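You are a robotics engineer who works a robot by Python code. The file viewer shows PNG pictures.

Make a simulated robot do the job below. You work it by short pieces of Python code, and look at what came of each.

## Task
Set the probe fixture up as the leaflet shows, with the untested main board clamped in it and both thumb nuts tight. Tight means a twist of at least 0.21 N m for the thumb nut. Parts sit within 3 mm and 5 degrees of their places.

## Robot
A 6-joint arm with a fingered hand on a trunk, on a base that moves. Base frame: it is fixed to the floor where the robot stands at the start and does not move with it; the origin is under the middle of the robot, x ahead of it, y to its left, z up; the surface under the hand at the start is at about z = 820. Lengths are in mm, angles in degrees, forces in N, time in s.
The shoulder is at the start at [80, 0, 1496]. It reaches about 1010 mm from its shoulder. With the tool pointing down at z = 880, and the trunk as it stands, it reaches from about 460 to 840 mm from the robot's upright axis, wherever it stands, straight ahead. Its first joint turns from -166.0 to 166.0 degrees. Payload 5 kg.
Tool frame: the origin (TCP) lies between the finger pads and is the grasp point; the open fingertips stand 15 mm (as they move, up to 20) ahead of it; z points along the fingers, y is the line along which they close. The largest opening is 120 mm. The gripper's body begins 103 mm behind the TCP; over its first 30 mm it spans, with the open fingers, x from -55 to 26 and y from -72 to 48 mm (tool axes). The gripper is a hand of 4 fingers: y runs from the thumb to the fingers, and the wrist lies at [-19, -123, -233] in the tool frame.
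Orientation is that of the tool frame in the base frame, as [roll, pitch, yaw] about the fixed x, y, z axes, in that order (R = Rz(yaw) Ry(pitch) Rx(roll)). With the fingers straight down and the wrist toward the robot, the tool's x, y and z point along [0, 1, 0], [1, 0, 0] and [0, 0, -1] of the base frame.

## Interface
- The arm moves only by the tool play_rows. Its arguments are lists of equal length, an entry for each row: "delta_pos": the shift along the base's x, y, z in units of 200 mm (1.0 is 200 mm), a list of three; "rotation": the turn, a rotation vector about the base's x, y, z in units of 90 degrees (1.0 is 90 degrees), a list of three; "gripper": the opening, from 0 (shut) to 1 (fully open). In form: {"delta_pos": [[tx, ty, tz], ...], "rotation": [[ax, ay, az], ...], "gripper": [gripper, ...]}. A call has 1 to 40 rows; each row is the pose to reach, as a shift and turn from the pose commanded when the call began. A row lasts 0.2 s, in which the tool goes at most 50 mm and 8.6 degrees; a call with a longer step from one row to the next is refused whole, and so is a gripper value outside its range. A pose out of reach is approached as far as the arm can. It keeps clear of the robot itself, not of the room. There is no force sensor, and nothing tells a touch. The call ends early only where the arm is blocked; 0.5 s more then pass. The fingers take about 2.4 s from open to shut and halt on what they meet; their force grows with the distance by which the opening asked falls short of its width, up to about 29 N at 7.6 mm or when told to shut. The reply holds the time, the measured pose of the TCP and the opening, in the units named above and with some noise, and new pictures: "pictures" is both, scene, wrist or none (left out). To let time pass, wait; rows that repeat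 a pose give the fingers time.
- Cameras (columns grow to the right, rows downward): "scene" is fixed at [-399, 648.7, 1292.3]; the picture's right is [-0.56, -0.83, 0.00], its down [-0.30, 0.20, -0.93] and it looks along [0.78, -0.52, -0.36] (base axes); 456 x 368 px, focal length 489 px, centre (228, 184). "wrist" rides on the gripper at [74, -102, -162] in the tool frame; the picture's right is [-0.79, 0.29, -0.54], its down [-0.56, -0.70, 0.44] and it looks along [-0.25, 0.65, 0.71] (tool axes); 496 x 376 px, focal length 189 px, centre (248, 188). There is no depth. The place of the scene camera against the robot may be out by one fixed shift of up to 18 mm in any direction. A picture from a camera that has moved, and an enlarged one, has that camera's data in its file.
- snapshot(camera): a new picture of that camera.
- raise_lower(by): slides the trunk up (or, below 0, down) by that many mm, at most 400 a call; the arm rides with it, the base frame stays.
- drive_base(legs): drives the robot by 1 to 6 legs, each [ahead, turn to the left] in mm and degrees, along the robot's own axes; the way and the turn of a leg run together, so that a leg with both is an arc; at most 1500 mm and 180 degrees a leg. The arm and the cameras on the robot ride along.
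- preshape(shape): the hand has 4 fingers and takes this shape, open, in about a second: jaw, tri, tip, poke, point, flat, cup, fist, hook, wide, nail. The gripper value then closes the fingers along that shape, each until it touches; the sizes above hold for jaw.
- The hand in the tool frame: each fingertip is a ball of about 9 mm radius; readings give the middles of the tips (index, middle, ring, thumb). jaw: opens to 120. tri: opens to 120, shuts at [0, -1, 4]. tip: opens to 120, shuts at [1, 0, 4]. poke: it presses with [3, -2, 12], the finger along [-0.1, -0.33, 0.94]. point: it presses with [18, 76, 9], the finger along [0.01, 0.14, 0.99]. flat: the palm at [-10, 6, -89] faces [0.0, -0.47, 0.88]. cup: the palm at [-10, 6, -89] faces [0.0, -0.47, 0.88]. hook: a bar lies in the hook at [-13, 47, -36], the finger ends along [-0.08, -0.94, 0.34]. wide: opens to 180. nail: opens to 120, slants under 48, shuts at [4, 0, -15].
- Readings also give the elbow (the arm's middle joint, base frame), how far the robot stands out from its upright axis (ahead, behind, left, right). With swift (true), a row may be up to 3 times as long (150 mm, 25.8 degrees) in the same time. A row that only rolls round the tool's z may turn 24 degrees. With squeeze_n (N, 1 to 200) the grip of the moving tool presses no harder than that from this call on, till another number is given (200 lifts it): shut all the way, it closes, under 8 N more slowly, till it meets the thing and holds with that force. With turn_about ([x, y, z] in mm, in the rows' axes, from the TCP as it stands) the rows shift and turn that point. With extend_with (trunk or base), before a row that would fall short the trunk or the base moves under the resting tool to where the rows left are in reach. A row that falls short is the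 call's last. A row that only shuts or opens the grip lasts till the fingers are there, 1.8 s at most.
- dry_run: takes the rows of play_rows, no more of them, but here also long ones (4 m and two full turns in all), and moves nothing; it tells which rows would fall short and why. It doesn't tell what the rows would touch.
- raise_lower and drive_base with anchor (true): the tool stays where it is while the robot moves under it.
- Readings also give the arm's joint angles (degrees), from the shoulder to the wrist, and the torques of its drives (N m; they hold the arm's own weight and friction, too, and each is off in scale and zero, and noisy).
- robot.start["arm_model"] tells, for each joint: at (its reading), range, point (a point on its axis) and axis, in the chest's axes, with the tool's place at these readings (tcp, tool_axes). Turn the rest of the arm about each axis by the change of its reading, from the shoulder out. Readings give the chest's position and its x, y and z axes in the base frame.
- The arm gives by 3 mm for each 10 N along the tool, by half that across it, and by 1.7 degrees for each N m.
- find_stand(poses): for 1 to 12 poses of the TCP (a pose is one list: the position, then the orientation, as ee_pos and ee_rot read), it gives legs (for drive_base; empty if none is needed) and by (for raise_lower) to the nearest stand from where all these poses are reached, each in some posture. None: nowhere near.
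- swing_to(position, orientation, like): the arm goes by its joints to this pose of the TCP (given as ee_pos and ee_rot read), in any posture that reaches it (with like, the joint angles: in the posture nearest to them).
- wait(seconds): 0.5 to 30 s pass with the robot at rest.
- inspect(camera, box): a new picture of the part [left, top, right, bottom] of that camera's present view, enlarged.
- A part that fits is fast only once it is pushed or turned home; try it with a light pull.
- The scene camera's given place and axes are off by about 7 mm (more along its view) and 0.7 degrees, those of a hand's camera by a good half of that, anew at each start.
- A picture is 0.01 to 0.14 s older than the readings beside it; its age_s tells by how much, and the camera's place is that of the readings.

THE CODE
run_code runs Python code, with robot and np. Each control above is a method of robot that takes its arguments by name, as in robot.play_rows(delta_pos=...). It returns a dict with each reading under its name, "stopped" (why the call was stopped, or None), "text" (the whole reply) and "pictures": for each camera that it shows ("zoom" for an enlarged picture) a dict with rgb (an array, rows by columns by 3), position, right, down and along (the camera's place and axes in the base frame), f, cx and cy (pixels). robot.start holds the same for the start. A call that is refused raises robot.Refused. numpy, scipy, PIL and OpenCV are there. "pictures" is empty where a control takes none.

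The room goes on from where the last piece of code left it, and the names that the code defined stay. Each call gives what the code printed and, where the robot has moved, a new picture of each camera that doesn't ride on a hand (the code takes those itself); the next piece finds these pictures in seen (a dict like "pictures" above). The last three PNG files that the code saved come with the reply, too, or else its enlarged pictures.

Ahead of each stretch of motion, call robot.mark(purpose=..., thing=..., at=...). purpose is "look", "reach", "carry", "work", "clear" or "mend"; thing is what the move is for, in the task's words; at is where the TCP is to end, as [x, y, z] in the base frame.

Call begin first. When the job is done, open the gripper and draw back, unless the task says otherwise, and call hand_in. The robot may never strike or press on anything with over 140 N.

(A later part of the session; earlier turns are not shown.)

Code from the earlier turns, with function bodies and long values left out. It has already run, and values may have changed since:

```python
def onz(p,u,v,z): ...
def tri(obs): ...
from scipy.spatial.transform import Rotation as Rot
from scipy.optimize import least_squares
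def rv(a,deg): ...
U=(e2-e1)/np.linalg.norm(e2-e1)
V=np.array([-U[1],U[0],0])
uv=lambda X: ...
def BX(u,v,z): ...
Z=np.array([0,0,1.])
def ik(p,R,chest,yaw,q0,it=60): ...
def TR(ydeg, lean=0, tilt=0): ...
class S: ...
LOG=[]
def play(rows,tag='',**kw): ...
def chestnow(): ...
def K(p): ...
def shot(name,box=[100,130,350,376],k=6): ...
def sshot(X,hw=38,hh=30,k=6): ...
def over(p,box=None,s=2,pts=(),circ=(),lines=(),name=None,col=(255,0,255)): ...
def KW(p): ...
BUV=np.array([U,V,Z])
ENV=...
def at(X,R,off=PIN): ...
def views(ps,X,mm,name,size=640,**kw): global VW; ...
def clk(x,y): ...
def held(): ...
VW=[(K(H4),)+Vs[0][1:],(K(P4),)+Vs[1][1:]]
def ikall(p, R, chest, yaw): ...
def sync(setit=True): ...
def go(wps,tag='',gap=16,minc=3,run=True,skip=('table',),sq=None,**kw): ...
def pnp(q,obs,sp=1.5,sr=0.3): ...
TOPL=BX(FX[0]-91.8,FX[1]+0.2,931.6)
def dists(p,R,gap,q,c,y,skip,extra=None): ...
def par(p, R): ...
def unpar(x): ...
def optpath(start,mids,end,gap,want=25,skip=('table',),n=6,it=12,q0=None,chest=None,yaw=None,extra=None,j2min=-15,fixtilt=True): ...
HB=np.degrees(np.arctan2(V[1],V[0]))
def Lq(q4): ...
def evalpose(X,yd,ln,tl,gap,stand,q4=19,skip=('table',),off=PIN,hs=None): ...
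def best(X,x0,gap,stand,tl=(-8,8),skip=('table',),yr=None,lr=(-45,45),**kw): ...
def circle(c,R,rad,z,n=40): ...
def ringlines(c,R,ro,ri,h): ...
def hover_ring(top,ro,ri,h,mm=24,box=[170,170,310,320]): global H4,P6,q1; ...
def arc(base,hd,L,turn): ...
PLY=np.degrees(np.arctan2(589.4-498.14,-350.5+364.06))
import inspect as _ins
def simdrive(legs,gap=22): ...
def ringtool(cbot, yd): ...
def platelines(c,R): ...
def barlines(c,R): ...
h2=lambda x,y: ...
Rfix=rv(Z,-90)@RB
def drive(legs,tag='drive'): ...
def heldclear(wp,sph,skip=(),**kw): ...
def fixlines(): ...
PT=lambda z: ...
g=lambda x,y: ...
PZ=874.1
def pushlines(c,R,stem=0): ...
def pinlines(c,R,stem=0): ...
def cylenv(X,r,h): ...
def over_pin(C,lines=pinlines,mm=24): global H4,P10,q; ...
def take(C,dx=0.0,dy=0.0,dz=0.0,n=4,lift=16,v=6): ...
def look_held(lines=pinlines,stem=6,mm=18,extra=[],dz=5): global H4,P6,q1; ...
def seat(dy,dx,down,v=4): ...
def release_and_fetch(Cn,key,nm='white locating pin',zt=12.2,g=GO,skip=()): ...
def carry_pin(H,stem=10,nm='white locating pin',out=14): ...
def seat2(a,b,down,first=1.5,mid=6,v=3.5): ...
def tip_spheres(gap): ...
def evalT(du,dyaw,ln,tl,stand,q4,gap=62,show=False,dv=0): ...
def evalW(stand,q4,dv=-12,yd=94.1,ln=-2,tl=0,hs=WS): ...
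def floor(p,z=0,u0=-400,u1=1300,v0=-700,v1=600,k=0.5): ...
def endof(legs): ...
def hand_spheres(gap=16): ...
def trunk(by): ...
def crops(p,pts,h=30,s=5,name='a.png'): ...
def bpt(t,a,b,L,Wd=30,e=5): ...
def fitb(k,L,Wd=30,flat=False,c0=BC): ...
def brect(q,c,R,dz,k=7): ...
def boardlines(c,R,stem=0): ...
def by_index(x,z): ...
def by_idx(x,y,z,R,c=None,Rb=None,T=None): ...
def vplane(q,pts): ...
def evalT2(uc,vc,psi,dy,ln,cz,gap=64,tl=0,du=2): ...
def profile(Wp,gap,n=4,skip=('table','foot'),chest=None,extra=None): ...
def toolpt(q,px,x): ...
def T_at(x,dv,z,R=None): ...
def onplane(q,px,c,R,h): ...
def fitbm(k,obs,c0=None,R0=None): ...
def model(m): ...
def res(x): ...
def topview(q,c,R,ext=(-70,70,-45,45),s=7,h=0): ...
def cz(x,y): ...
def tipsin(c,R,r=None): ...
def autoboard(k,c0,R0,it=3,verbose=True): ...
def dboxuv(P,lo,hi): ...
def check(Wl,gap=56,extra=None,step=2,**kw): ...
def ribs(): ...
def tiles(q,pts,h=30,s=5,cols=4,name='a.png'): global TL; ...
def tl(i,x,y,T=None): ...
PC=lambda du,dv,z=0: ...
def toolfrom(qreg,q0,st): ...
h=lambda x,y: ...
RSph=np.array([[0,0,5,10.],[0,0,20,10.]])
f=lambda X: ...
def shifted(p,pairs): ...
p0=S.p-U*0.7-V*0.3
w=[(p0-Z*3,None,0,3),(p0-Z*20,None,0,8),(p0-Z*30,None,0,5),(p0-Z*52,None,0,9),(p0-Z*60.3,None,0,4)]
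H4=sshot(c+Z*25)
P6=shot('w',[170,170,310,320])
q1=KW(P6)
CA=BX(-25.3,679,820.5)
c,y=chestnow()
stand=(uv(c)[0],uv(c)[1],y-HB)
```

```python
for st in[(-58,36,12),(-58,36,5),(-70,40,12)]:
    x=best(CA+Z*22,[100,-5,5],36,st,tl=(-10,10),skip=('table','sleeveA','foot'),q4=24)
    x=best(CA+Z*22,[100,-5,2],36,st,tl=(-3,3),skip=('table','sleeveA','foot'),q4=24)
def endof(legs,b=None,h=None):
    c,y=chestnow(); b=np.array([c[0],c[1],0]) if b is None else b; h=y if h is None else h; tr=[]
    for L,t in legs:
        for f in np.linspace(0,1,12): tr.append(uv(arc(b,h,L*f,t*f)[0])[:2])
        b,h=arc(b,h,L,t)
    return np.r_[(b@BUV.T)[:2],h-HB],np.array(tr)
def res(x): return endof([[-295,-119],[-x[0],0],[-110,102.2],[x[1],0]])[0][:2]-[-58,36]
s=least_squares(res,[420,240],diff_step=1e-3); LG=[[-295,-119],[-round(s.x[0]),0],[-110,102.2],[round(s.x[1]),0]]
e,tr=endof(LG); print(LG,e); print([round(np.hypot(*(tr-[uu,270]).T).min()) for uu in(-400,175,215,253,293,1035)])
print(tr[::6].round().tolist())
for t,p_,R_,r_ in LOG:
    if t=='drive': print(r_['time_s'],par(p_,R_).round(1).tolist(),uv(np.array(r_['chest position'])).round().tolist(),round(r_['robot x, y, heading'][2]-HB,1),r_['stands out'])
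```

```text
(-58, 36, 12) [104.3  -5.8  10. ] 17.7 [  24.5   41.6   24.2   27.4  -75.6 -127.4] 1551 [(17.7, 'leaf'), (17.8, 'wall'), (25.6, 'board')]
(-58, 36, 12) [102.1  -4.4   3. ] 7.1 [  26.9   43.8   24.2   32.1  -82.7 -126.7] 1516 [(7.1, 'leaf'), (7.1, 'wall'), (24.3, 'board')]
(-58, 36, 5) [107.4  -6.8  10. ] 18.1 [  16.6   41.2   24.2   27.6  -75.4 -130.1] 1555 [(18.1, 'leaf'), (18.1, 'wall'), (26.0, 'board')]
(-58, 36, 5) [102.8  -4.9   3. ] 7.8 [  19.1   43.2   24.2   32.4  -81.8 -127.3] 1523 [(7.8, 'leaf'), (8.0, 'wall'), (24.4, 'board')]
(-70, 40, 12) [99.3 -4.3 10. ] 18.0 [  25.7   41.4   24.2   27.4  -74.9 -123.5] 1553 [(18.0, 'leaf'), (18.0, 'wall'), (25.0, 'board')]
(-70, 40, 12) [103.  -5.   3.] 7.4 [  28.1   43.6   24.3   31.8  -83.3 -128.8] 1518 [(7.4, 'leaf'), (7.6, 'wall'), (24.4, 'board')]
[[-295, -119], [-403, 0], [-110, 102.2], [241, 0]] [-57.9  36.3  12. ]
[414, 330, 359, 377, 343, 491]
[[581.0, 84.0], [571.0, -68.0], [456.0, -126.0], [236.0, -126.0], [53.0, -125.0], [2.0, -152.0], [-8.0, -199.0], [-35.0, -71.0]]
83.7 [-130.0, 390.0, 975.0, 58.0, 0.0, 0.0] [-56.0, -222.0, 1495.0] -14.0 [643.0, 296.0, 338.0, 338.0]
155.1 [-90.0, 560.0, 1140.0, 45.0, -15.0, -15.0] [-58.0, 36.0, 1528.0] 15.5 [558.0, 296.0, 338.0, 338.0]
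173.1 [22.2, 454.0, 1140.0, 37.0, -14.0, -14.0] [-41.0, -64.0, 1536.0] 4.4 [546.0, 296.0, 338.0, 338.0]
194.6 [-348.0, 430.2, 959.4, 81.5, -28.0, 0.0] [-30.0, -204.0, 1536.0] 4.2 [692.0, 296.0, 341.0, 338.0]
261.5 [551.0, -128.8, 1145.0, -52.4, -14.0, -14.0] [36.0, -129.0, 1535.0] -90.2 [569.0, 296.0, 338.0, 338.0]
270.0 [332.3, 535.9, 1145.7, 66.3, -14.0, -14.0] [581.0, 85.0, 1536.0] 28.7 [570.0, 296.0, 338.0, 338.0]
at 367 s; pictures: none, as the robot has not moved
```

```python
ch3=BX(-58,36,1549); hd3=HB+12
RA=TR(104,-5.8,9); pA=at(CA+Z*22,RA); xA=par(pA,RA); print(xA)
top0=np.array([-45,562,1140,45,-15,-15.])
q0=ikall(*unpar(top0),ch3,hd3); print(q0)
mids=[[-50,630,1135,59,-26,-24],[-30,691,1064,94,-20,-18],[-15,695,963,117,-24,-4],[-22,684,890,108,-10,6]]
Wa2=optpath(top0,mids,xA,36,want=26,skip=('table','foot','sleeveA'),n=5,it=14,q0=q0,chest=ch3,yaw=hd3,fixtilt=False)
q=q0; names=list(ENV)
for a,b in zip(Wa2[:-1],Wa2[1:]):
    for t in (0.25,0.5,0.75,1):
        x=a+(b-a)*t; p_,R_=unpar(x); q,e=ik(p_,R_,ch3,hd3,q); d=dists(p_,R_,36,q,ch3,hd3,()); o=np.argsort(d)[:3]
        print(x.round().astype(int),q.round().astype(int),[(names[j],round(float(d[j]),1)) for j in o])
```

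```text
[-26.1 679.6 846.6 104.   -5.8   9. ]
[ 36.1   0.6 129.5  42.9 -93.1 -59.2]
min clear 16.8
[[-45, 562, 1140, 45, -15, -15], [-26, 637, 1124, 68, -18, -13], [-8, 695, 1071, 91, -20, -13], [11, 705, 1012, 111, -29, -11], [28, 705, 947, 112, -26, -5], [-26, 680, 847, 104, -6, 9]]
[ -40  581 1136   51  -16  -15] [ 37   5 124  46 -95 -64] [('leaf', 32.0), ('brace', 92.7), ('wall', 137.5)]
[ -36  600 1132   57  -16  -14] [ 37   9 118  49 -98 -69] [('leaf', 24.5), ('brace', 88.6), ('wall', 119.0)]
[ -31  618 1128   63  -17  -14] [  37   13  112   51 -100  -75] [('leaf', 30.7), ('brace', 88.6), ('wall', 100.9)]
[ -26  637 1124   68  -18  -13] [  37   17  106   52 -101  -80] [('leaf', 43.7), ('wall', 83.2), ('brace', 95.5)]
[ -21  652 1111   74  -18  -13] [  37   20   98   54 -102  -87] [('leaf', 50.7), ('wall', 70.0), ('brace', 93.8)]
[ -17  666 1098   80  -19  -13] [  37   23   91   55 -104  -94] [('wall', 57.1), ('leaf', 60.2), ('brace', 101.9)]
[ -12  681 1085   85  -20  -13] [  36   27   82   55 -104 -102] [('wall', 44.5), ('leaf', 71.3), ('brace', 110.6)]
[  -8  695 1071   91  -20  -13] [  36   31   73   54 -105 -110] [('wall', 30.0), ('leaf', 77.2), ('brace', 113.3)]
[  -3  698 1057   96  -23  -12] [  36   33   67   54 -106 -118] [('wall', 28.9), ('leaf', 58.8), ('brace', 106.1)]
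[   2  700 1042  101  -25  -12] [  37   35   61   53 -106 -126] [('wall', 27.9), ('leaf', 42.9), ('brace', 90.7)]
[   6  703 1027  106  -27  -11] [  37   38   53   52 -106 -135] [('wall', 27.1), ('leaf', 32.1), ('brace', 71.6)]
[  11  705 1012  111  -29  -11] [  37   41   44   51 -105 -144] [('wall', 26.0), ('leaf', 30.7), ('brace', 77.3)]
[ 15 705 996 111 -29 -10] [  37   42   41   49 -103 -146] [('wall', 25.9), ('leaf', 26.5), ('brace', 73.3)]
[ 19 705 980 112 -28  -8] [  37   42   37   47 -100 -148] [('leaf', 25.3), ('wall', 25.9), ('brace', 69.4)]
[ 24 705 963 112 -27  -7] [  37   44   33   46  -97 -151] [('wall', 25.4), ('leaf', 27.4), ('brace', 65.5)]
[ 28 705 947 112 -26  -5] [  37   45   28   44  -94 -153] [('wall', 24.9), ('leaf', 32.1), ('brace', 61.7)]
[ 15 699 922 110 -21  -2] [  34   41   34   41  -91 -145] [('leaf', 26.8), ('wall', 27.6), ('brace', 51.6)]
[  1 692 897 108 -16   2] [  31   39   36   36  -87 -138] [('leaf', 24.8), ('wall', 27.0), ('sleeveA', 31.5)]
[-13 686 872 106 -11   5] [  28   39   33   32  -83 -133] [('sleeveA', 5.1), ('leaf', 20.8), ('wall', 23.4)]
[-26 680 847 104  -6   9] [  25   43   22   28  -75 -128] [('sleeveA', 4.6), ('table', 8.7), ('wall', 16.8)]
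at 367 s; pictures: none, as the robot has not moved
```

```python
robot.mark(purpose='clear',thing='grey sleeve',at=list(map(float,S.p+Z*117)))
r=play([(S.p.copy(),S.R.copy(),0.30)],'release'); print(r['fingertips'])
H4=sshot(PC(92,0,25)); views([K(H4)],PC(92,0,22),42,'v.png',lines=ringlines(PC(92,0,0.2),np.eye(3),10,5.3,30))
if r['gripper_width']>30:
    trunk(1549-chestnow()[0][2])
    c,y=chestnow(); Rz_=rv(Z,y-hd3); p_,R_=unpar(top0); ptv=c+Rz_@(p_-ch3); Rtv=Rz_@R_; print(par(ptv,Rtv))
    robot.mark(purpose='reach',thing='second grey sleeve',at=list(map(float,pA)))
    w=[(BX(110,365,1095),TR(25,8,-5),0.30,40),(BX(260,470,1140),TR(50,-8,-12),0.30,40),(ptv,Rtv,0.30,34)]
    r=go(w,'travel',gap=36,minc=20,blend=1.3)
```

```text
t=368.8 stop=None uvz=[-18.7 307.7 899.7] meas-cmd=[-0.3  0.8  1.4] rot=[0.2 0.3 0.2] w=34.3 q=[-55.4  11.3  97.5 -31.5 -82.2  79.4] chest=[ 222.8 -542.7 1431.9]
[[0.8, 27.1, 5.0], [-11.5, -5.4, -58.5], [-33.1, -8.5, -65.5], [-0.2, -28.2, 3.8]]
t=370.8 stop=None uvz=[ -18.4  307.1 1015.2] meas-cmd=[-0.1  0.3  1. ] rot=[0.2 0.3 0.2] w=34.3 q=[-55.4  11.2  97.5 -31.5 -82.1  79.4] chest=[ 222.4 -542.6 1547.8]
[ 440.9  591.  1138.8   61.8  -15.   -15. ]
travel n 20 clear [('postR', (71.7, 0)), ('slR', (98.3, 0)), ('leaf', (102.3, 11)), ('brace', (116.1, 11))] | q [-55.5  -8.6  97.6 -31.8 -93.1 -59.2] [ 36.1  11.2 141.1  42.9 -82.4  79.3] | every row is in reach
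t=374.9 stop=None uvz=[ 440.5  589.4 1141.1] meas-cmd=[-0.4 -1.6  2.3] rot=[-0.   0.3  0.3] w=34.3 q=[ 36.2   0.8 129.5  43.2 -93.7 -59. ] chest=[ 222.7 -542.8 1547.8]
at 375 s; pictures: scene, v.png
```

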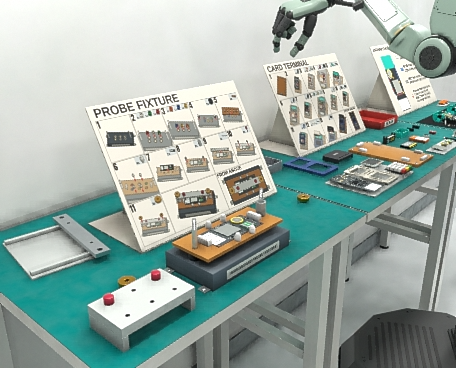

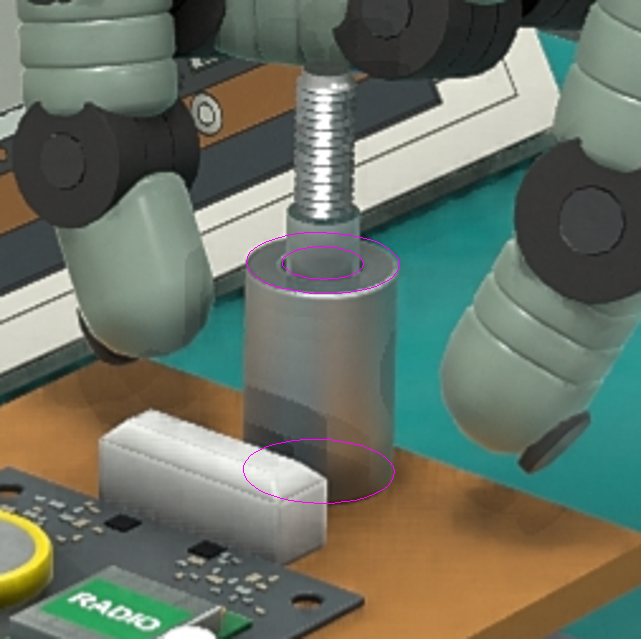

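```python
s=least_squares(res,[420,240],diff_step=1e-3) if False else None
def resd(x): return endof([[-295,-119],[-x[0],0],[-110,102.2],[x[1],0]])[0][:2]-[-58,36]
s=least_squares(resd,[420,240],diff_step=1e-3); LG=[[-295,-119],[-round(s.x[0]),0],[-110,102.2],[round(s.x[1]),0]]; print(LG)
simdrive(LG,36)
robot.mark(purpose='reach',thing='second grey sleeve',at=list(map(float,pA)))
r=drive(LG[:3]); print(r['text'][:300])
```

```text
[[-295, -119], [-403, 0], [-110, 102.2], [241, 0]]
end stand [-57.9  36.2   0. ] 12.0 worst (44.7, 'leaf', np.float64(1.0)) leg dist 330
t=388.6 stop=None uvz=[  -1.3  323.  1140.1] meas-cmd=[-0.2  0.4  0.3] rot=[-0.1  0.2  0.2] w=34.3 q=[ 36.    0.8 129.6  42.9 -93.6 -58.9] chest=[-200.   -38.2 1548.8]
time_s: 388.6
ee_pos: [313.0, 79.8, 1140.1]
ee_rot: [165.2, 14.9, 149.6]
gripper_width: 34.3
shape: tip
fingertips: [[0.8, 27.1, 5.0], [-10.9, -5.0, -55.7], [-33.1, -8.5, -65.5], [-0.2, -28.2, 3.8]]
joint angles: [36.0, 0.8, 0.0, 129.6, 42.9, -93.6, -58.9]
joint torques: [-0.26, 9.25, 0.33, 9.16, 0.95, 1.54, -0.01]
elbow: [-83.5, -9.3, 1140.4]
trunk travel left (down, up): [-827.0, 13.0]
robot x, y, heading: [-200.3, -38.1, 26.4]
stands out: [557.0, 296.0, 338.0, 338.0]
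chest position: [-200.0, -38.2, 1548.8]
chest axes: [[0.8964, 0.4433, 0.0004], [-0.4433, 0.8964, -0.0001], [-0.0004, -0.0001, 1.0]]
cut short: leg 1
stand [ -11.6 -203.3 1548.8] 12.23
time_s: 388.6
ee_pos: [313.0, 79.8, 1140.1]
ee_rot: [165.2, 14.9, 149.6]
gripper_width: 34.3
shape: tip
fingertips: [[0.8, 27.1, 5.0], [-10.9, -5.0, -55.7], [-33.1, -8.5, -65.5], [-0.2, -28.2, 3.8]]
joint angles: [36.0, 0.8, 0.0, 129.6, 42.9, -93.6, -58.9]
joint torques: [-0.26, 9.25, 0.33, 9.16, 0.
at 389 s; pictures: scene
```

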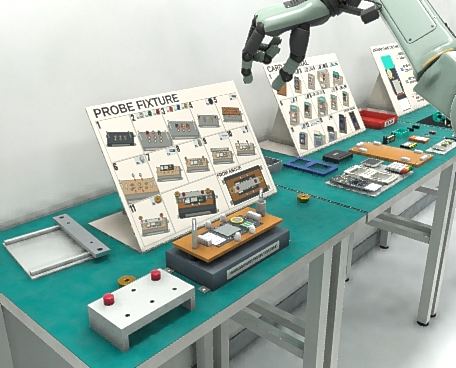

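```python
simdrive([[245,0]],36)
r=drive([[245,0]]); print(r['text'][-120:])
w_=robot.snapshot(camera='wrist')['pictures']['wrist']
p=shot('d1',[0,0,496,376],k=2.5); q=KW(p)
over(q,None,1,lines=platelines(PT(PZ),Rfix)+ringlines(CA,np.eye(3),10,5.3,30)+[[BX(-216.5,588,1086),BX(202.5,577,1086)],[BX(-500,754.5,820.5),BX(300,754.5,820.5)]],name='a.png')
```

```text
end stand [-63.5  36.2   0. ] 12.2 worst (45.7, 'leaf', np.float64(1.0)) leg dist 334
t=390.7 stop=None uvz=[ -51.8  562.  1141.8] meas-cmd=[ 0.1 -0.2  2.4] rot=[-0.   0.1  0.2] w=34.3 q=[ 36.    0.8 129.5  42.9 -93.6 -58.9] chest=[  20.    69.3 1548.4]
stand [ -62.4   36.3 1548.4] 12.25
t position: [20.0, 69.3, 1548.4]
chest axes: [[0.8963, 0.4435, 0.0018], [-0.4435, 0.8963, 0.0], [-0.0016, -0.0008, 1.0]]
at 391 s; pictures: scene, a.png
```

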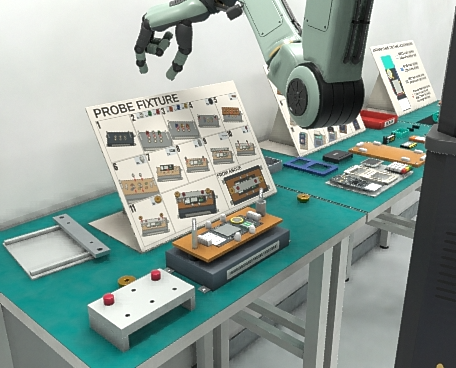

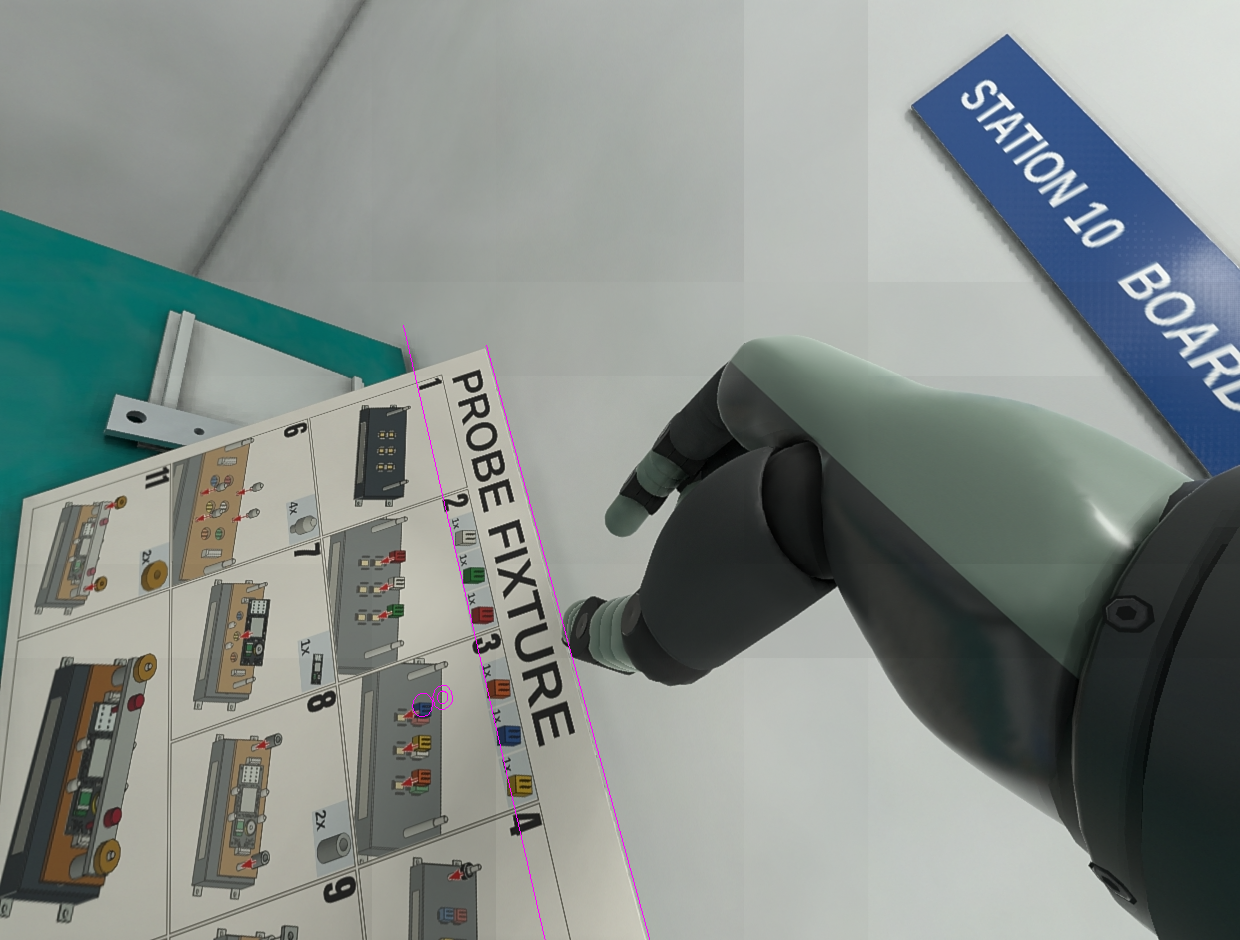

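```python
WA=[list(x) for x in Wa2[1:5]]+[[-5,692,900,108,-15,2.5],[-24,681.5,872,105,-8,7.5]]
w=[unpar(x)+(0.30,v) for x,v in zip(WA,[34,34,32,28,22,14])]
r=go(w,'intoGap',gap=36,minc=8,skip=('table','foot'),blend=1.0)
p=shot('d2',[150,150,330,330],k=6); q=KW(p); T=np.array(S.last['fingertips'])@S.R.T+S.p
over(q,None,1,circ=[(T[0],9),(T[3],10)],lines=ringlines(CA,np.eye(3),10,5.3,30)+[[BX(-500,754.5,820.5),BX(100,754.5,820.5)],[BX(94.3,663.9,822.5),BX(35.3,659.8,822.5),BX(31,720,822.5)]],name='a.png')
```

```text
intoGap n 21 clear [('sleeveA', (8.8, 20)), ('leaf', (20.8, 18)), ('wall', (21.2, 20)), ('board', (39.4, 20))] | q [  26.6    0.8   30.8   29.4 -106.1 -151. ] [ 37.8  44.1 129.2  55.  -84.1 -59.5] | every row is in reach
t=395.1 stop=None uvz=[-24.3 683.9 872.5] meas-cmd=[-0.3  2.4  0.5] rot=[-0.2  0.2  0.3] w=34.3 q=[  26.5   37.7   36.6   29.   -84.3 -127. ] chest=[  21.6   71.1 1548.6]
at 395 s; pictures: scene, a.png
```

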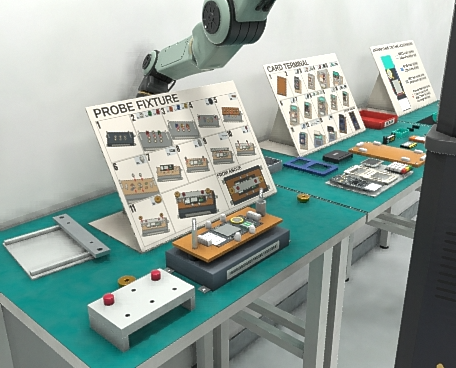

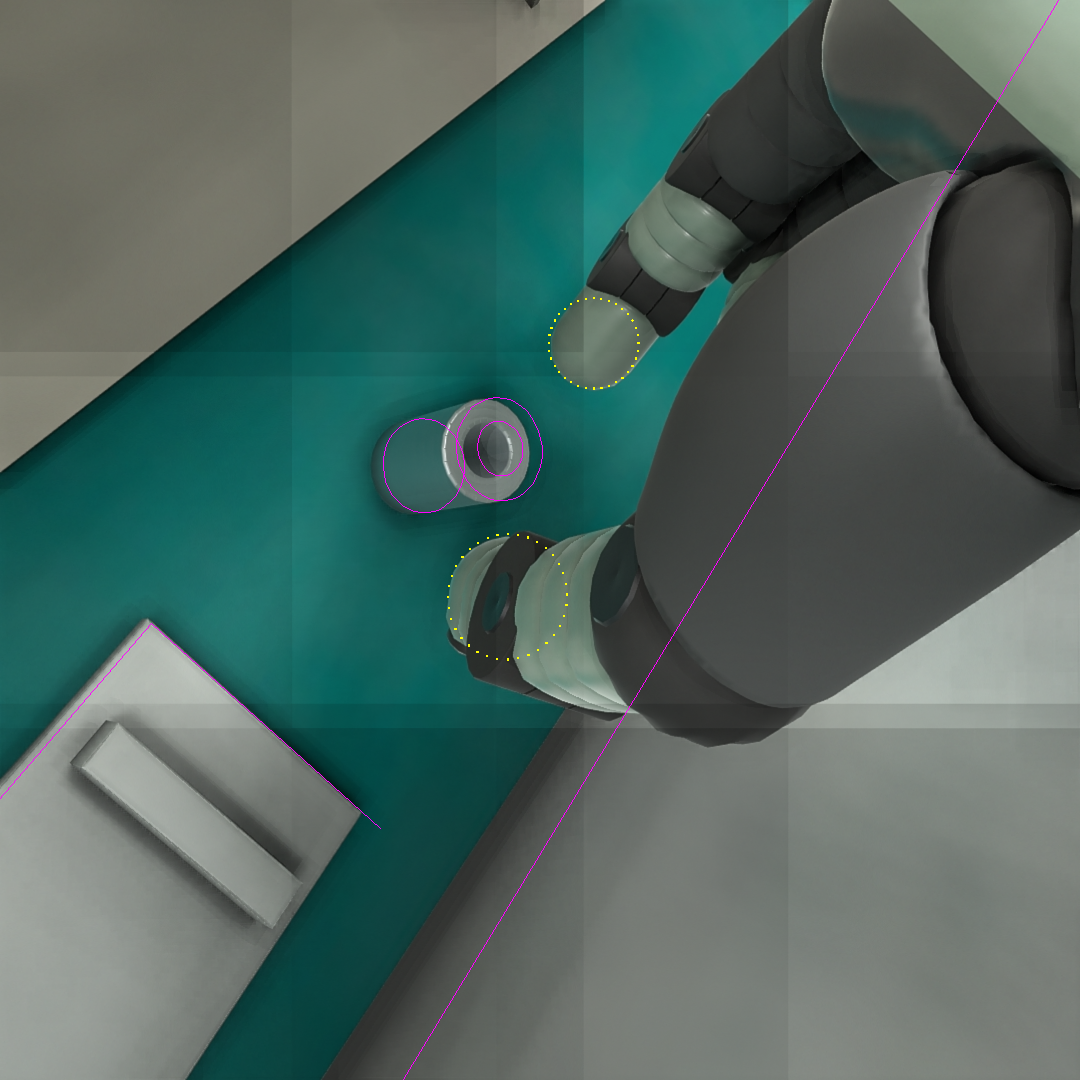

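```python
X=onz(q,486,450,850.5); print(uv(X)); CA=np.r_[X[:2],820.5]
ENV['sleeveA']=cylenv(CA,10,30)
RA=TR(104,-6.3,7.8); pA=at(CA+Z*22,RA)
r=go([(pA+Z*12,RA,0.30,8),(pA,RA,0.30,6)],'downA',gap=36,minc=3,skip=('table','foot'),blend=0.6)
p=shot('d3',[180,180,300,300],k=6); q=KW(p); T=np.array(S.last['fingertips'])@S.R.T+S.p
over(q,None,1.4,circ=[(T[0],9),(T[3],10)],lines=ringlines(CA,np.eye(3),10,5.3,30),name='a.png'); print(uv(T[0]),uv(T[3]))
```

```text
[-22.6 676.9 850.5]
downA n 6 clear [('sleeveA', (4.6, 2)), ('leaf', (15.2, 4)), ('wall', (19.3, 5)), ('board', (22.7, 5))] | q [  26.5   37.2   22.9   28.8  -84.2 -129.8] [  26.8   42.2   37.1   29.3  -76.6 -127.1] | every row is in reach
t=396.6 stop=None uvz=[-23.5 679.6 846.9] meas-cmd=[-0.1  2.1  0.3] rot=[-0.4  0.1  0.1] w=34.3 q=[  26.2   42.4   22.9   28.9  -76.6 -129.2] chest=[  21.7   71.  1548.6]
[-48.8 671.3 837.9] [  4.2 684.6 846.7]
at 397 s; pictures: scene, a.png
```

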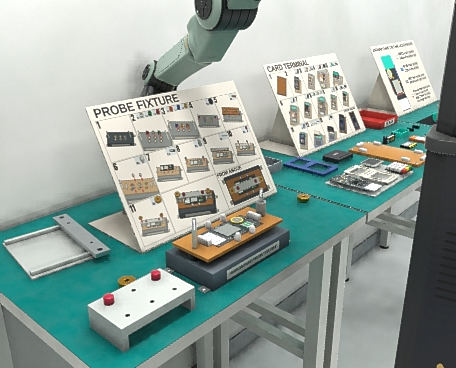

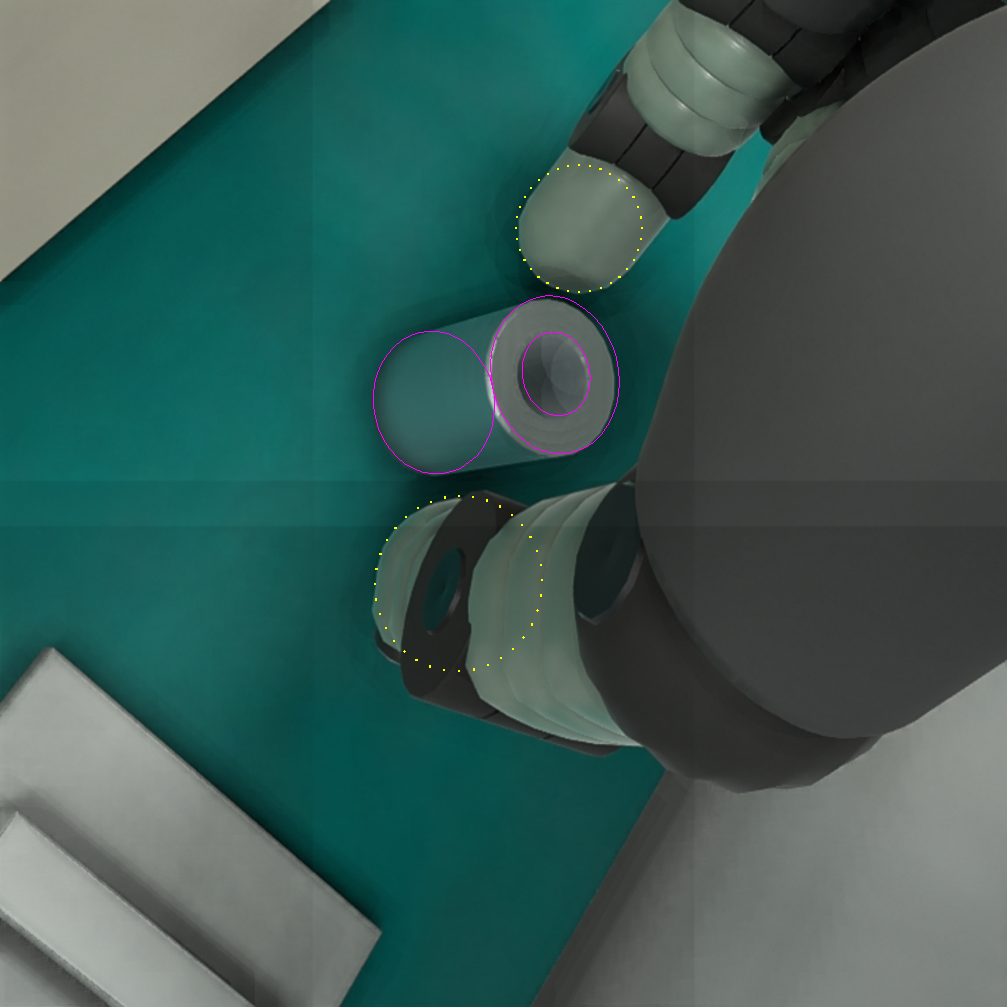

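```python
r=take(CA,dx=0.5,dy=0,dz=-1.5,n=5)
p=shot('d4',[180,180,300,300],k=6); q=KW(p); T=np.array(S.last['fingertips'])@S.R.T+S.p
over(q,None,1.4,circ=[(T[0],9),(T[3],10)],lines=ringlines(CA,np.eye(3),10,5.3,30),name='a.png'); print(uv(T[0]),uv(T[3]))
```

```text
t=397.5 stop=None uvz=[-24.4 679.3 844.6] meas-cmd=[-1.1  2.3 -0.4] rot=[-0.4  0.1  0.1] w=14.3 q=[  26.3   42.9   21.4   29.   -75.9 -129.8] chest=[  21.5   71.2 1548.6]
[[1.5, 17.8, 5.1], [-10.9, -5.0, -55.7], [-33.1, -8.5, -65.5], [0.2, -19.9, 4.4]]
[-39.5 672.3 837.4] [ -3.5 681.9 843.3]
at 397 s; pictures: scene, a.png
```

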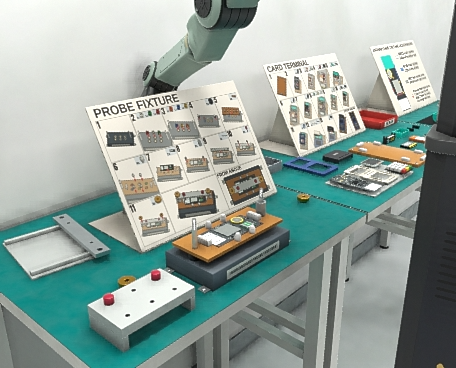

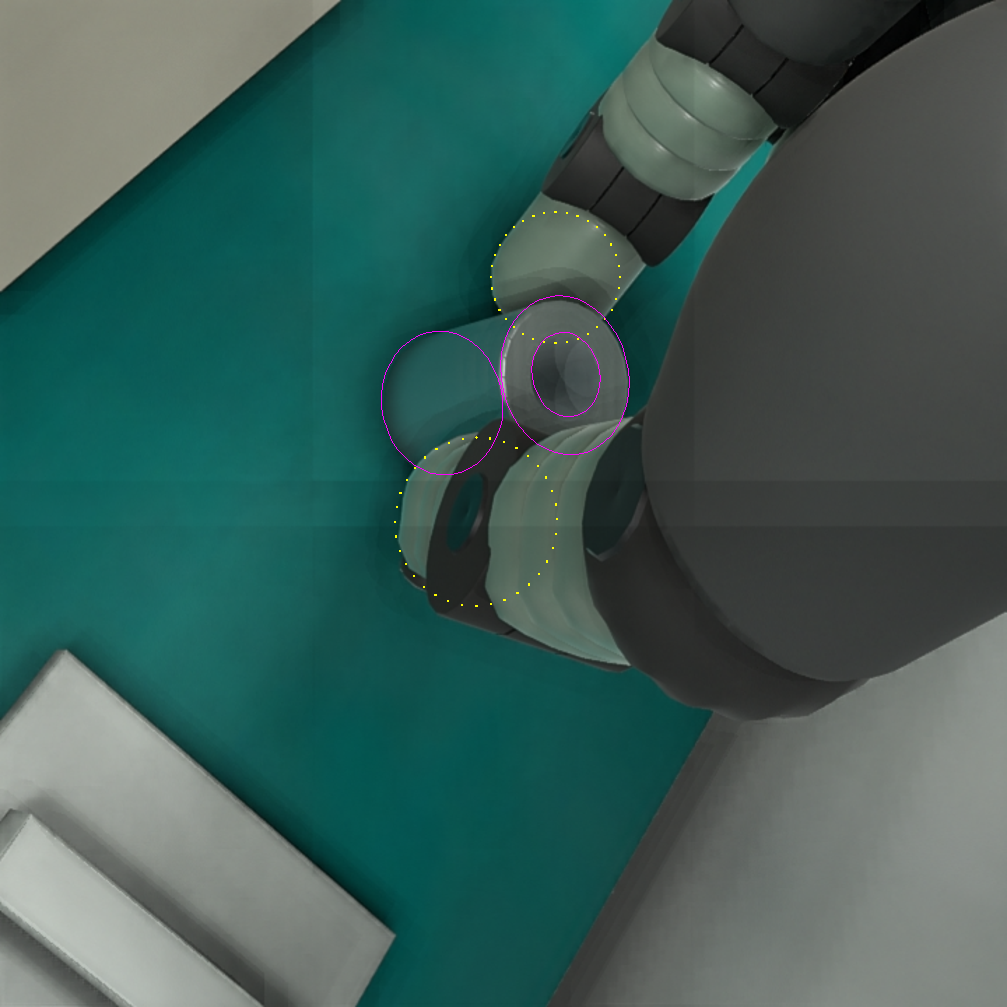

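```python
ENV.pop('sleeveA',None)
robot.mark(purpose='carry',thing='second grey sleeve',at=list(map(float,PC(-92,0,24))))
r=go([unpar([-21,681,866,105,-8,7])+(0,8)],'liftA',gap=16,minc=8,skip=('table','foot'),blend=0.5); print(r['fingertips'])
p=shot('d5',[180,180,300,300],k=6); q=KW(p); c,R=held()
over(q,None,1.4,lines=ringlines(c,R,10,5.3,30),name='a.png')
```

```text
liftA n 5 clear [('leaf', (14.8, 0)), ('wall', (19.8, 0)), ('board', (31.1, 0)), ('brace', (33.7, 0))] | q [  26.6   38.4   22.9   29.3  -82.8 -130. ] [  27.3   42.1   33.6   29.8  -76.6 -128.8] | every row is in reach
t=398.8 stop=None uvz=[-23.4 681.3 867. ] meas-cmd=[-2.4  0.3  1. ] rot=[-0.   0.1  0.1] w=17.0 q=[  27.    38.3   34.    29.7  -82.9 -128.4] chest=[  21.8   71.2 1548.6]
[[1.7, 17.2, 5.1], [-11.5, -3.8, -66.9], [-33.1, -6.1, -76.0], [0.1, -17.9, 2.9]]
at 399 s; pictures: scene, a.png
```

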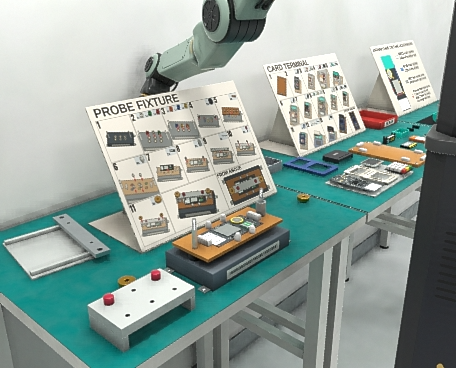

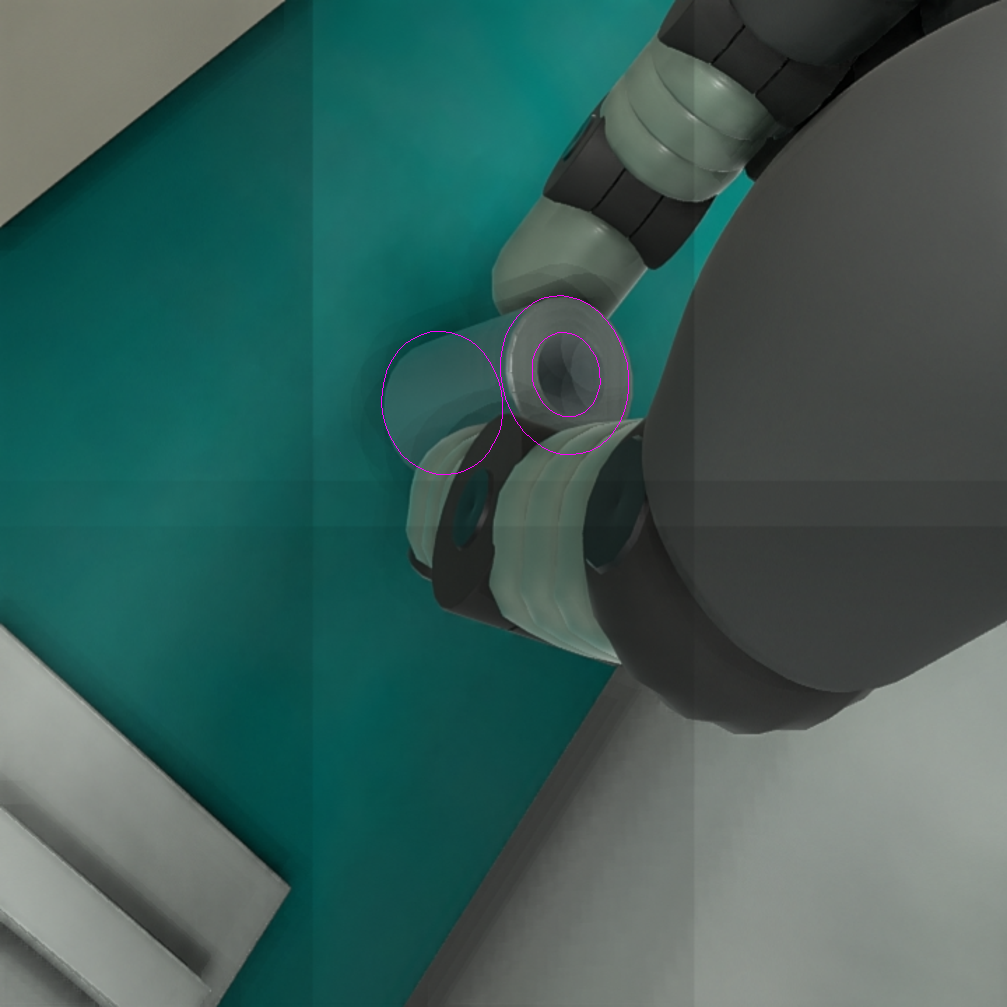

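```python
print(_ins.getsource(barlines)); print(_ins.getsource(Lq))
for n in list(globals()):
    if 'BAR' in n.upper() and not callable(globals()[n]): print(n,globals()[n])
CBAR=BX(-271,577.4,836.4)
def feas(p,R,stand,zs=range(1260,1561,20),gap=44,skip=('table','bar','plate')):
    b=BX(stand[0],stand[1],0); hd=HB+stand[2]; out=[]
    for z in zs:
        ch=np.array([b[0],b[1],z]); q=ikall(p,R,ch,hd)
        if q is None or q[2]<22 or abs(q[4])>112 or q[1]<-16 or abs(q[5])>163 or abs(q[3])>160: continue
        d=dists(p,R,gap,q,ch,hd,skip).min()
        if d>3: out.append((z,q,d))
    return out
for v0 in(-60,-110,-160,-204):
  for hd_ in(12,):
    for ln in(0,10,20,30):
        R=TR(PLY-180,ln,0); o=feas(at(CBAR,R),R,(-45,v0,hd_))
        R2=TR(0,ln,0); o2=feas(at(PT(908),R2),R2,(-45,v0,hd_),skip=('table','bar','plate','pcb','hRL','hRR','hFL','hFR')); o3=feas(at(PT(950),R2),R2,(-45,v0,hd_))
        f=lambda o:'-' if not o else '%d..%d d%.0f q%s'%(o[0][0],o[-1][0],o[-1][2],o[-1][1].round().astype(int))
        print(v0,hd_,ln,'pick',f(o),'| place',f(o2),'| hover',f(o3))
```

```text
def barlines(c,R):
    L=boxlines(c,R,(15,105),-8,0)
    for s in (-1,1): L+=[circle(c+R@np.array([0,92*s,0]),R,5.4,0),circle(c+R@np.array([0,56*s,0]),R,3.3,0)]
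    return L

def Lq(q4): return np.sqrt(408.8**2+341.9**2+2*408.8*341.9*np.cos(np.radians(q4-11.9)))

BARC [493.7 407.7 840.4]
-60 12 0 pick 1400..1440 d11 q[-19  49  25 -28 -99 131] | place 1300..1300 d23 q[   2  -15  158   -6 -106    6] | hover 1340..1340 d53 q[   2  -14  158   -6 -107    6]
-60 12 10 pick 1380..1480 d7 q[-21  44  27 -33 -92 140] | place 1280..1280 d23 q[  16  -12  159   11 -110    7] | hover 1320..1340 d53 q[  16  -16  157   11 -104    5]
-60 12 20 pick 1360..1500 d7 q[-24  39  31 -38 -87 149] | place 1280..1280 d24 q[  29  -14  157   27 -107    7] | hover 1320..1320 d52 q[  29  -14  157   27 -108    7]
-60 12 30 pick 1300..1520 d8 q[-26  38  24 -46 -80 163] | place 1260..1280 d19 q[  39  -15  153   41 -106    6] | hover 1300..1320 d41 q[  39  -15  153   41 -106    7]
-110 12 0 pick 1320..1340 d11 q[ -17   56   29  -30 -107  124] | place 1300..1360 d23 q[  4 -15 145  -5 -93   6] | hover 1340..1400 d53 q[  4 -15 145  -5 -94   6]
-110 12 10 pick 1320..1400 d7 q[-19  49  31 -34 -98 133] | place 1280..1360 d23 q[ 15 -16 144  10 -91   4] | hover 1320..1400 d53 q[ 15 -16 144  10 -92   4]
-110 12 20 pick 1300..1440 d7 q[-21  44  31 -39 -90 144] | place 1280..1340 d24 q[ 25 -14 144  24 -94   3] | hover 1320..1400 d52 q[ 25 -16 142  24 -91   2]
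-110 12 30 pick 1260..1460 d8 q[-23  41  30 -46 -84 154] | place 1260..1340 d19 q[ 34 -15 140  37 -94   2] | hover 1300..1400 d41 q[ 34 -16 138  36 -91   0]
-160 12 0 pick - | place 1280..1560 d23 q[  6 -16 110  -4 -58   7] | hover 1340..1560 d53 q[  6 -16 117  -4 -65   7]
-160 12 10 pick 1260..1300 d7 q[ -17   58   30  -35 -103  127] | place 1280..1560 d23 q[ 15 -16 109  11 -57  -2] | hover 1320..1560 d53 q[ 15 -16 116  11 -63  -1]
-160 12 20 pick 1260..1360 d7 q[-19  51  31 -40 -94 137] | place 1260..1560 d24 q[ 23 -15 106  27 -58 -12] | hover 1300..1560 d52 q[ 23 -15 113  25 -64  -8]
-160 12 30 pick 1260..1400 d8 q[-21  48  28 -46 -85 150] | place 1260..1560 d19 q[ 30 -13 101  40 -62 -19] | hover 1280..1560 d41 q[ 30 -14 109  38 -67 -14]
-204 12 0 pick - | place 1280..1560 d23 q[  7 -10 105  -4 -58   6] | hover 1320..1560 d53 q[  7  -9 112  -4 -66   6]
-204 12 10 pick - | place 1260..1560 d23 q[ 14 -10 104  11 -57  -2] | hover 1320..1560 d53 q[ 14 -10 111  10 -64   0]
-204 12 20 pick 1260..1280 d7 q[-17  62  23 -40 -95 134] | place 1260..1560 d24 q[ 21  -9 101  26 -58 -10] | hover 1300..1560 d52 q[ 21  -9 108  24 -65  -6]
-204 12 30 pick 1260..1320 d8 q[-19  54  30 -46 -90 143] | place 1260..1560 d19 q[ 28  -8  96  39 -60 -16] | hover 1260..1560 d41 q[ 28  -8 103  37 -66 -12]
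at 399 s; pictures: none, as the robot has not moved
```

```python
WX=[[-5,692,900,108,-15,2.5]]+[list(x) for x in Wa2[4:0:-1]]+[[-55,555,1150,50,-14,-13]]
WX[-2][2]+=8
w=[unpar(x)+(0,v) for x,v in zip(WX,[20,26,30,32,32,32])]
heldclear(w,RSph,blend=1.0)
r=go(w,'exitA',gap=20,minc=10,skip=('table','foot'),blend=1.0); print(r['fingertips'])
simdrive([[-150,0]],20)
r=drive([[-150,0]])
p=shot('d6',[180,180,300,300],k=6); q=KW(p); c,R=held()
over(q,None,1.0,lines=ringlines(c,R,10,5.3,30),name='a.png')
print([(j['range'] if isinstance(j,dict) else j) for j in (robot.start['arm_model']['joints'] if 'joints' in robot.start['arm_model'] else [])])
```

```text
held clear [('table', (17.5, 0)), ('leaf', (31.4, 15)), ('wall', (35.2, 6)), ('board', (47.6, 1))]
exitA n 19 clear [('leaf', (19.7, 0)), ('wall', (20.9, 0)), ('board', (37.5, 0)), ('brace', (39.9, 0))] | q [  27.4    3.1   32.4   30.  -106.3 -150.6] [ 38.   43.4 130.   55.1 -83.1 -59.3] | every row is in reach
t=403.0 stop=None uvz=[ -56.9  556.8 1150.4] meas-cmd=[-1.9  1.8  0.4] rot=[0.  0.5 0.2] w=17.4 q=[  36.2    3.6  129.8   44.8 -100.   -58.7] chest=[  21.9   71.7 1548.4]
[[1.7, 17.2, 5.1], [-10.9, -2.0, -67.2], [-33.1, -6.1, -76.0], [-0.3, -17.5, 2.3]]
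end stand [ -32.4 -107.9    0. ] 12.2 worst (55.9, 'leaf', np.float64(0.0)) leg dist 431
t=404.9 stop=None uvz=[ -23.6  410.2 1150.5] meas-cmd=[-2.6  4.6  0.6] rot=[0.1 0.4 0.2] w=17.4 q=[  36.3    3.6  129.8   44.8 -100.   -58.8] chest=[-114.8    2.7 1548.3]
stand [ -30.5 -110.7 1548.3] 12.2
[]
at 405 s; pictures: scene, a.png
```

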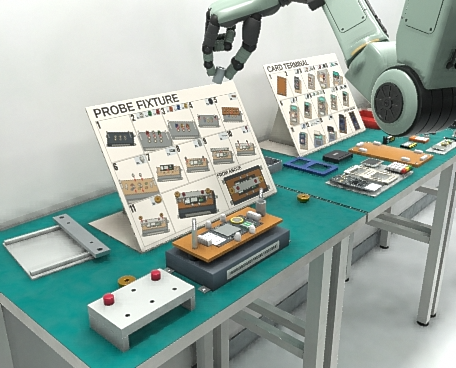

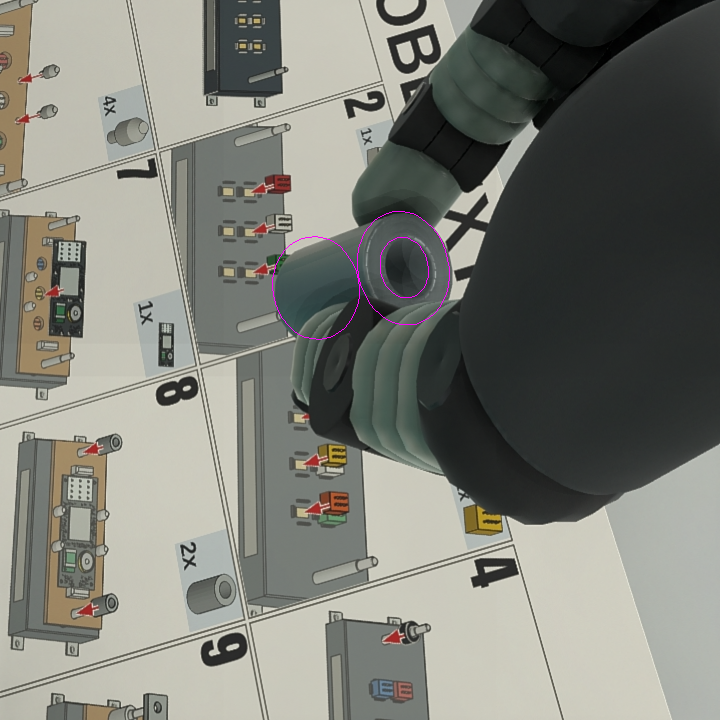

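```python
ph,Rh=ringtool(TOPL+Z*6,42); ph=ph-(U*-1.5+V*2.5); print(par(ph,Rh))
robot.mark(purpose='carry',thing='second grey sleeve',at=list(map(float,ph-Z*48)))
w=[(BX(-150,335,1050),TR(44,-9,2),0,36),(ph+Z*24,Rh,0,28),(ph,Rh,0,11)]
heldclear(w,RSph,blend=1.0)
r=go(w,'toL',gap=20,minc=5,blend=1.0)
c,R=hover_ring(TOPL,10,5.3,30,mm=36,box=[150,170,310,330])
```

```text
[-201.8  306.9  962.1   42.4   -6.3    7.8]
held clear [('postL', (0.6, 13)), ('fplate', (49.5, 13)), ('ribL', (49.9, 13)), ('pcb', (57.3, 13))]
toL n 14 clear [('postL', (15.3, 13)), ('fplate', (65.6, 13)), ('ribL', (66.2, 13)), ('pcb', (71.0, 13))] | q [ -8.2 -12.4 120.3   5.5 -99.6 -59.2] [ 36.5   2.9 133.7  44.7 -78.6 -23.2] | every row is in reach
t=407.9 stop=None uvz=[-206.   311.8  963. ] meas-cmd=[-4.2  4.9  0.9] rot=[0.2 0.6 0.2] w=17.4 q=[ -8.2 -11.9 120.1   6.  -79.2 -23.3] chest=[-110.5    4.6 1547.7]
at 408 s; pictures: scene, v.png
```

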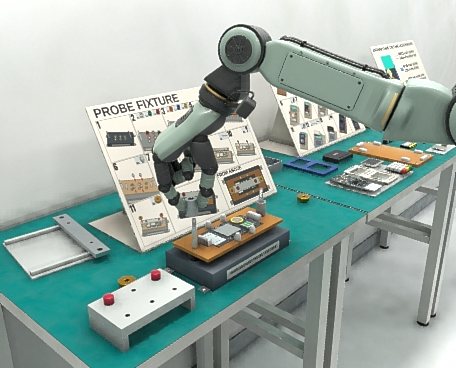

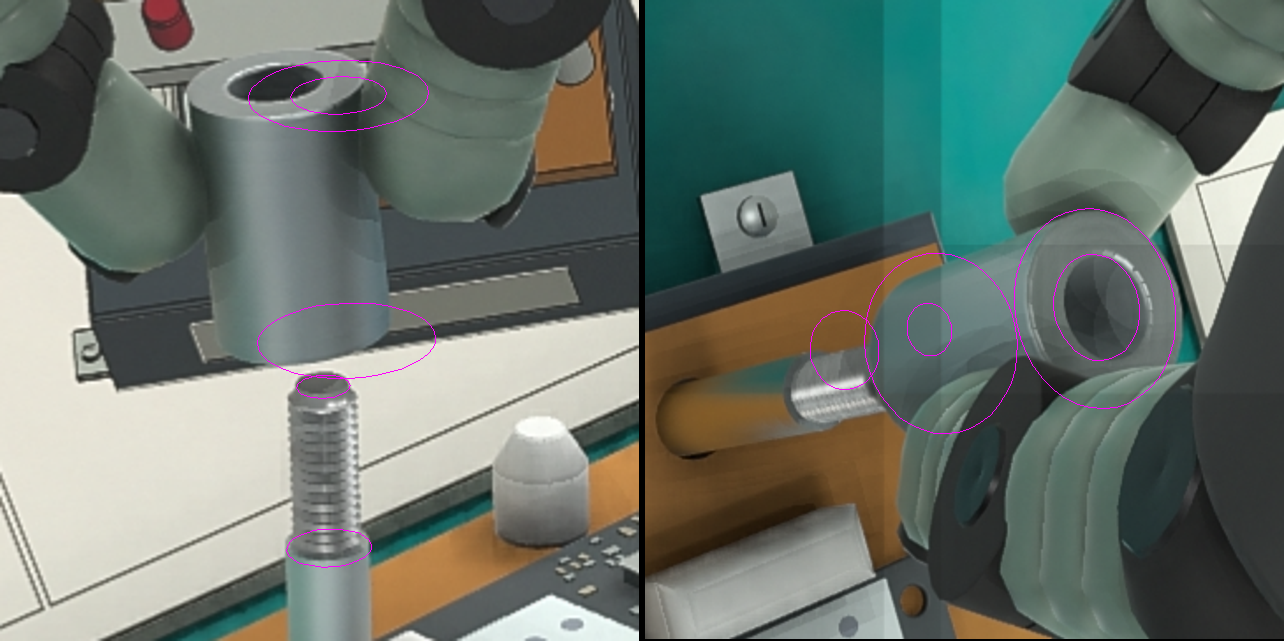

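```python
pS,pW=VW[0][0],VW[1][0]
qw=pnp(pW,[(PC(-92,0,0),clk(690,418)[1:],1.5),(TOPL-Z*20.3,clk(823,388)[1:],1),(PC(-105,45),clk(938,243)[1:],1),(PC(-58.5,25.4,1.6),clk(913,601)[1:],1),(PC(-73.4,15,9),clk(855,505)[1:],3)],sp=5,sr=0.4)
pt,Rt=toolfrom(qw,pW,P6['st']); print('true-cmd',uv(pt-S.p),uv(np.degrees(Rot.from_matrix(Rt@S.R.T).as_rotvec())))
Xt,e1=tri([(pS,)+tuple(clk(275,83)[1:]),(qw,)+tuple(clk(1106,307)[1:])])
Xb,e2=tri([(pS,)+tuple(clk(302,327)[1:]),(qw,)+tuple(clk(948,354)[1:])])
print('top',uv(Xt-TOPL),e1,'bottom',uv(Xb-TOPL),e2,'len',np.linalg.norm(Xt-Xb))
n=(Xt-Xb)/np.linalg.norm(Xt-Xb); Rr=Rot.from_rotvec(np.cross(Z,n)).as_matrix()
views([pS,qw],TOPL+[0,0,12],32,'v.png',lines=ringlines(Xb,Rr,10,5.3,np.linalg.norm(Xt-Xb))+[circle(TOPL,np.eye(3),3,0),circle(TOPL,np.eye(3),4.8,-20.3)])
sync(False)
```

```text
pnp res [-0.3, -0.5, 0.0, 0.5, -0.8, 0.1, 2.5, -0.8, -0.5, 1.8] x [0.81, -0.06, -0.98, 0.98, -0.37, 6.51]
true-cmd [-3.5  6.  -3.7] [ 0.3 -0.   1.2]
top [-2.4  2.4 36.8] [1.0, 1.0] bottom [-1.   1.5  7.1] [0.5, 0.5] len 29.794405801979668
cmd est [-205.6  312.2  962.8] vs S [-3.81, 5.34, 0.66] [0.78, 0.11, 1.15] vs meas [ 0.4  0.4 -0.2] [ 0.5 -0.4  0.9] rms 0.97
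at 408 s; pictures: scene, v.png
```

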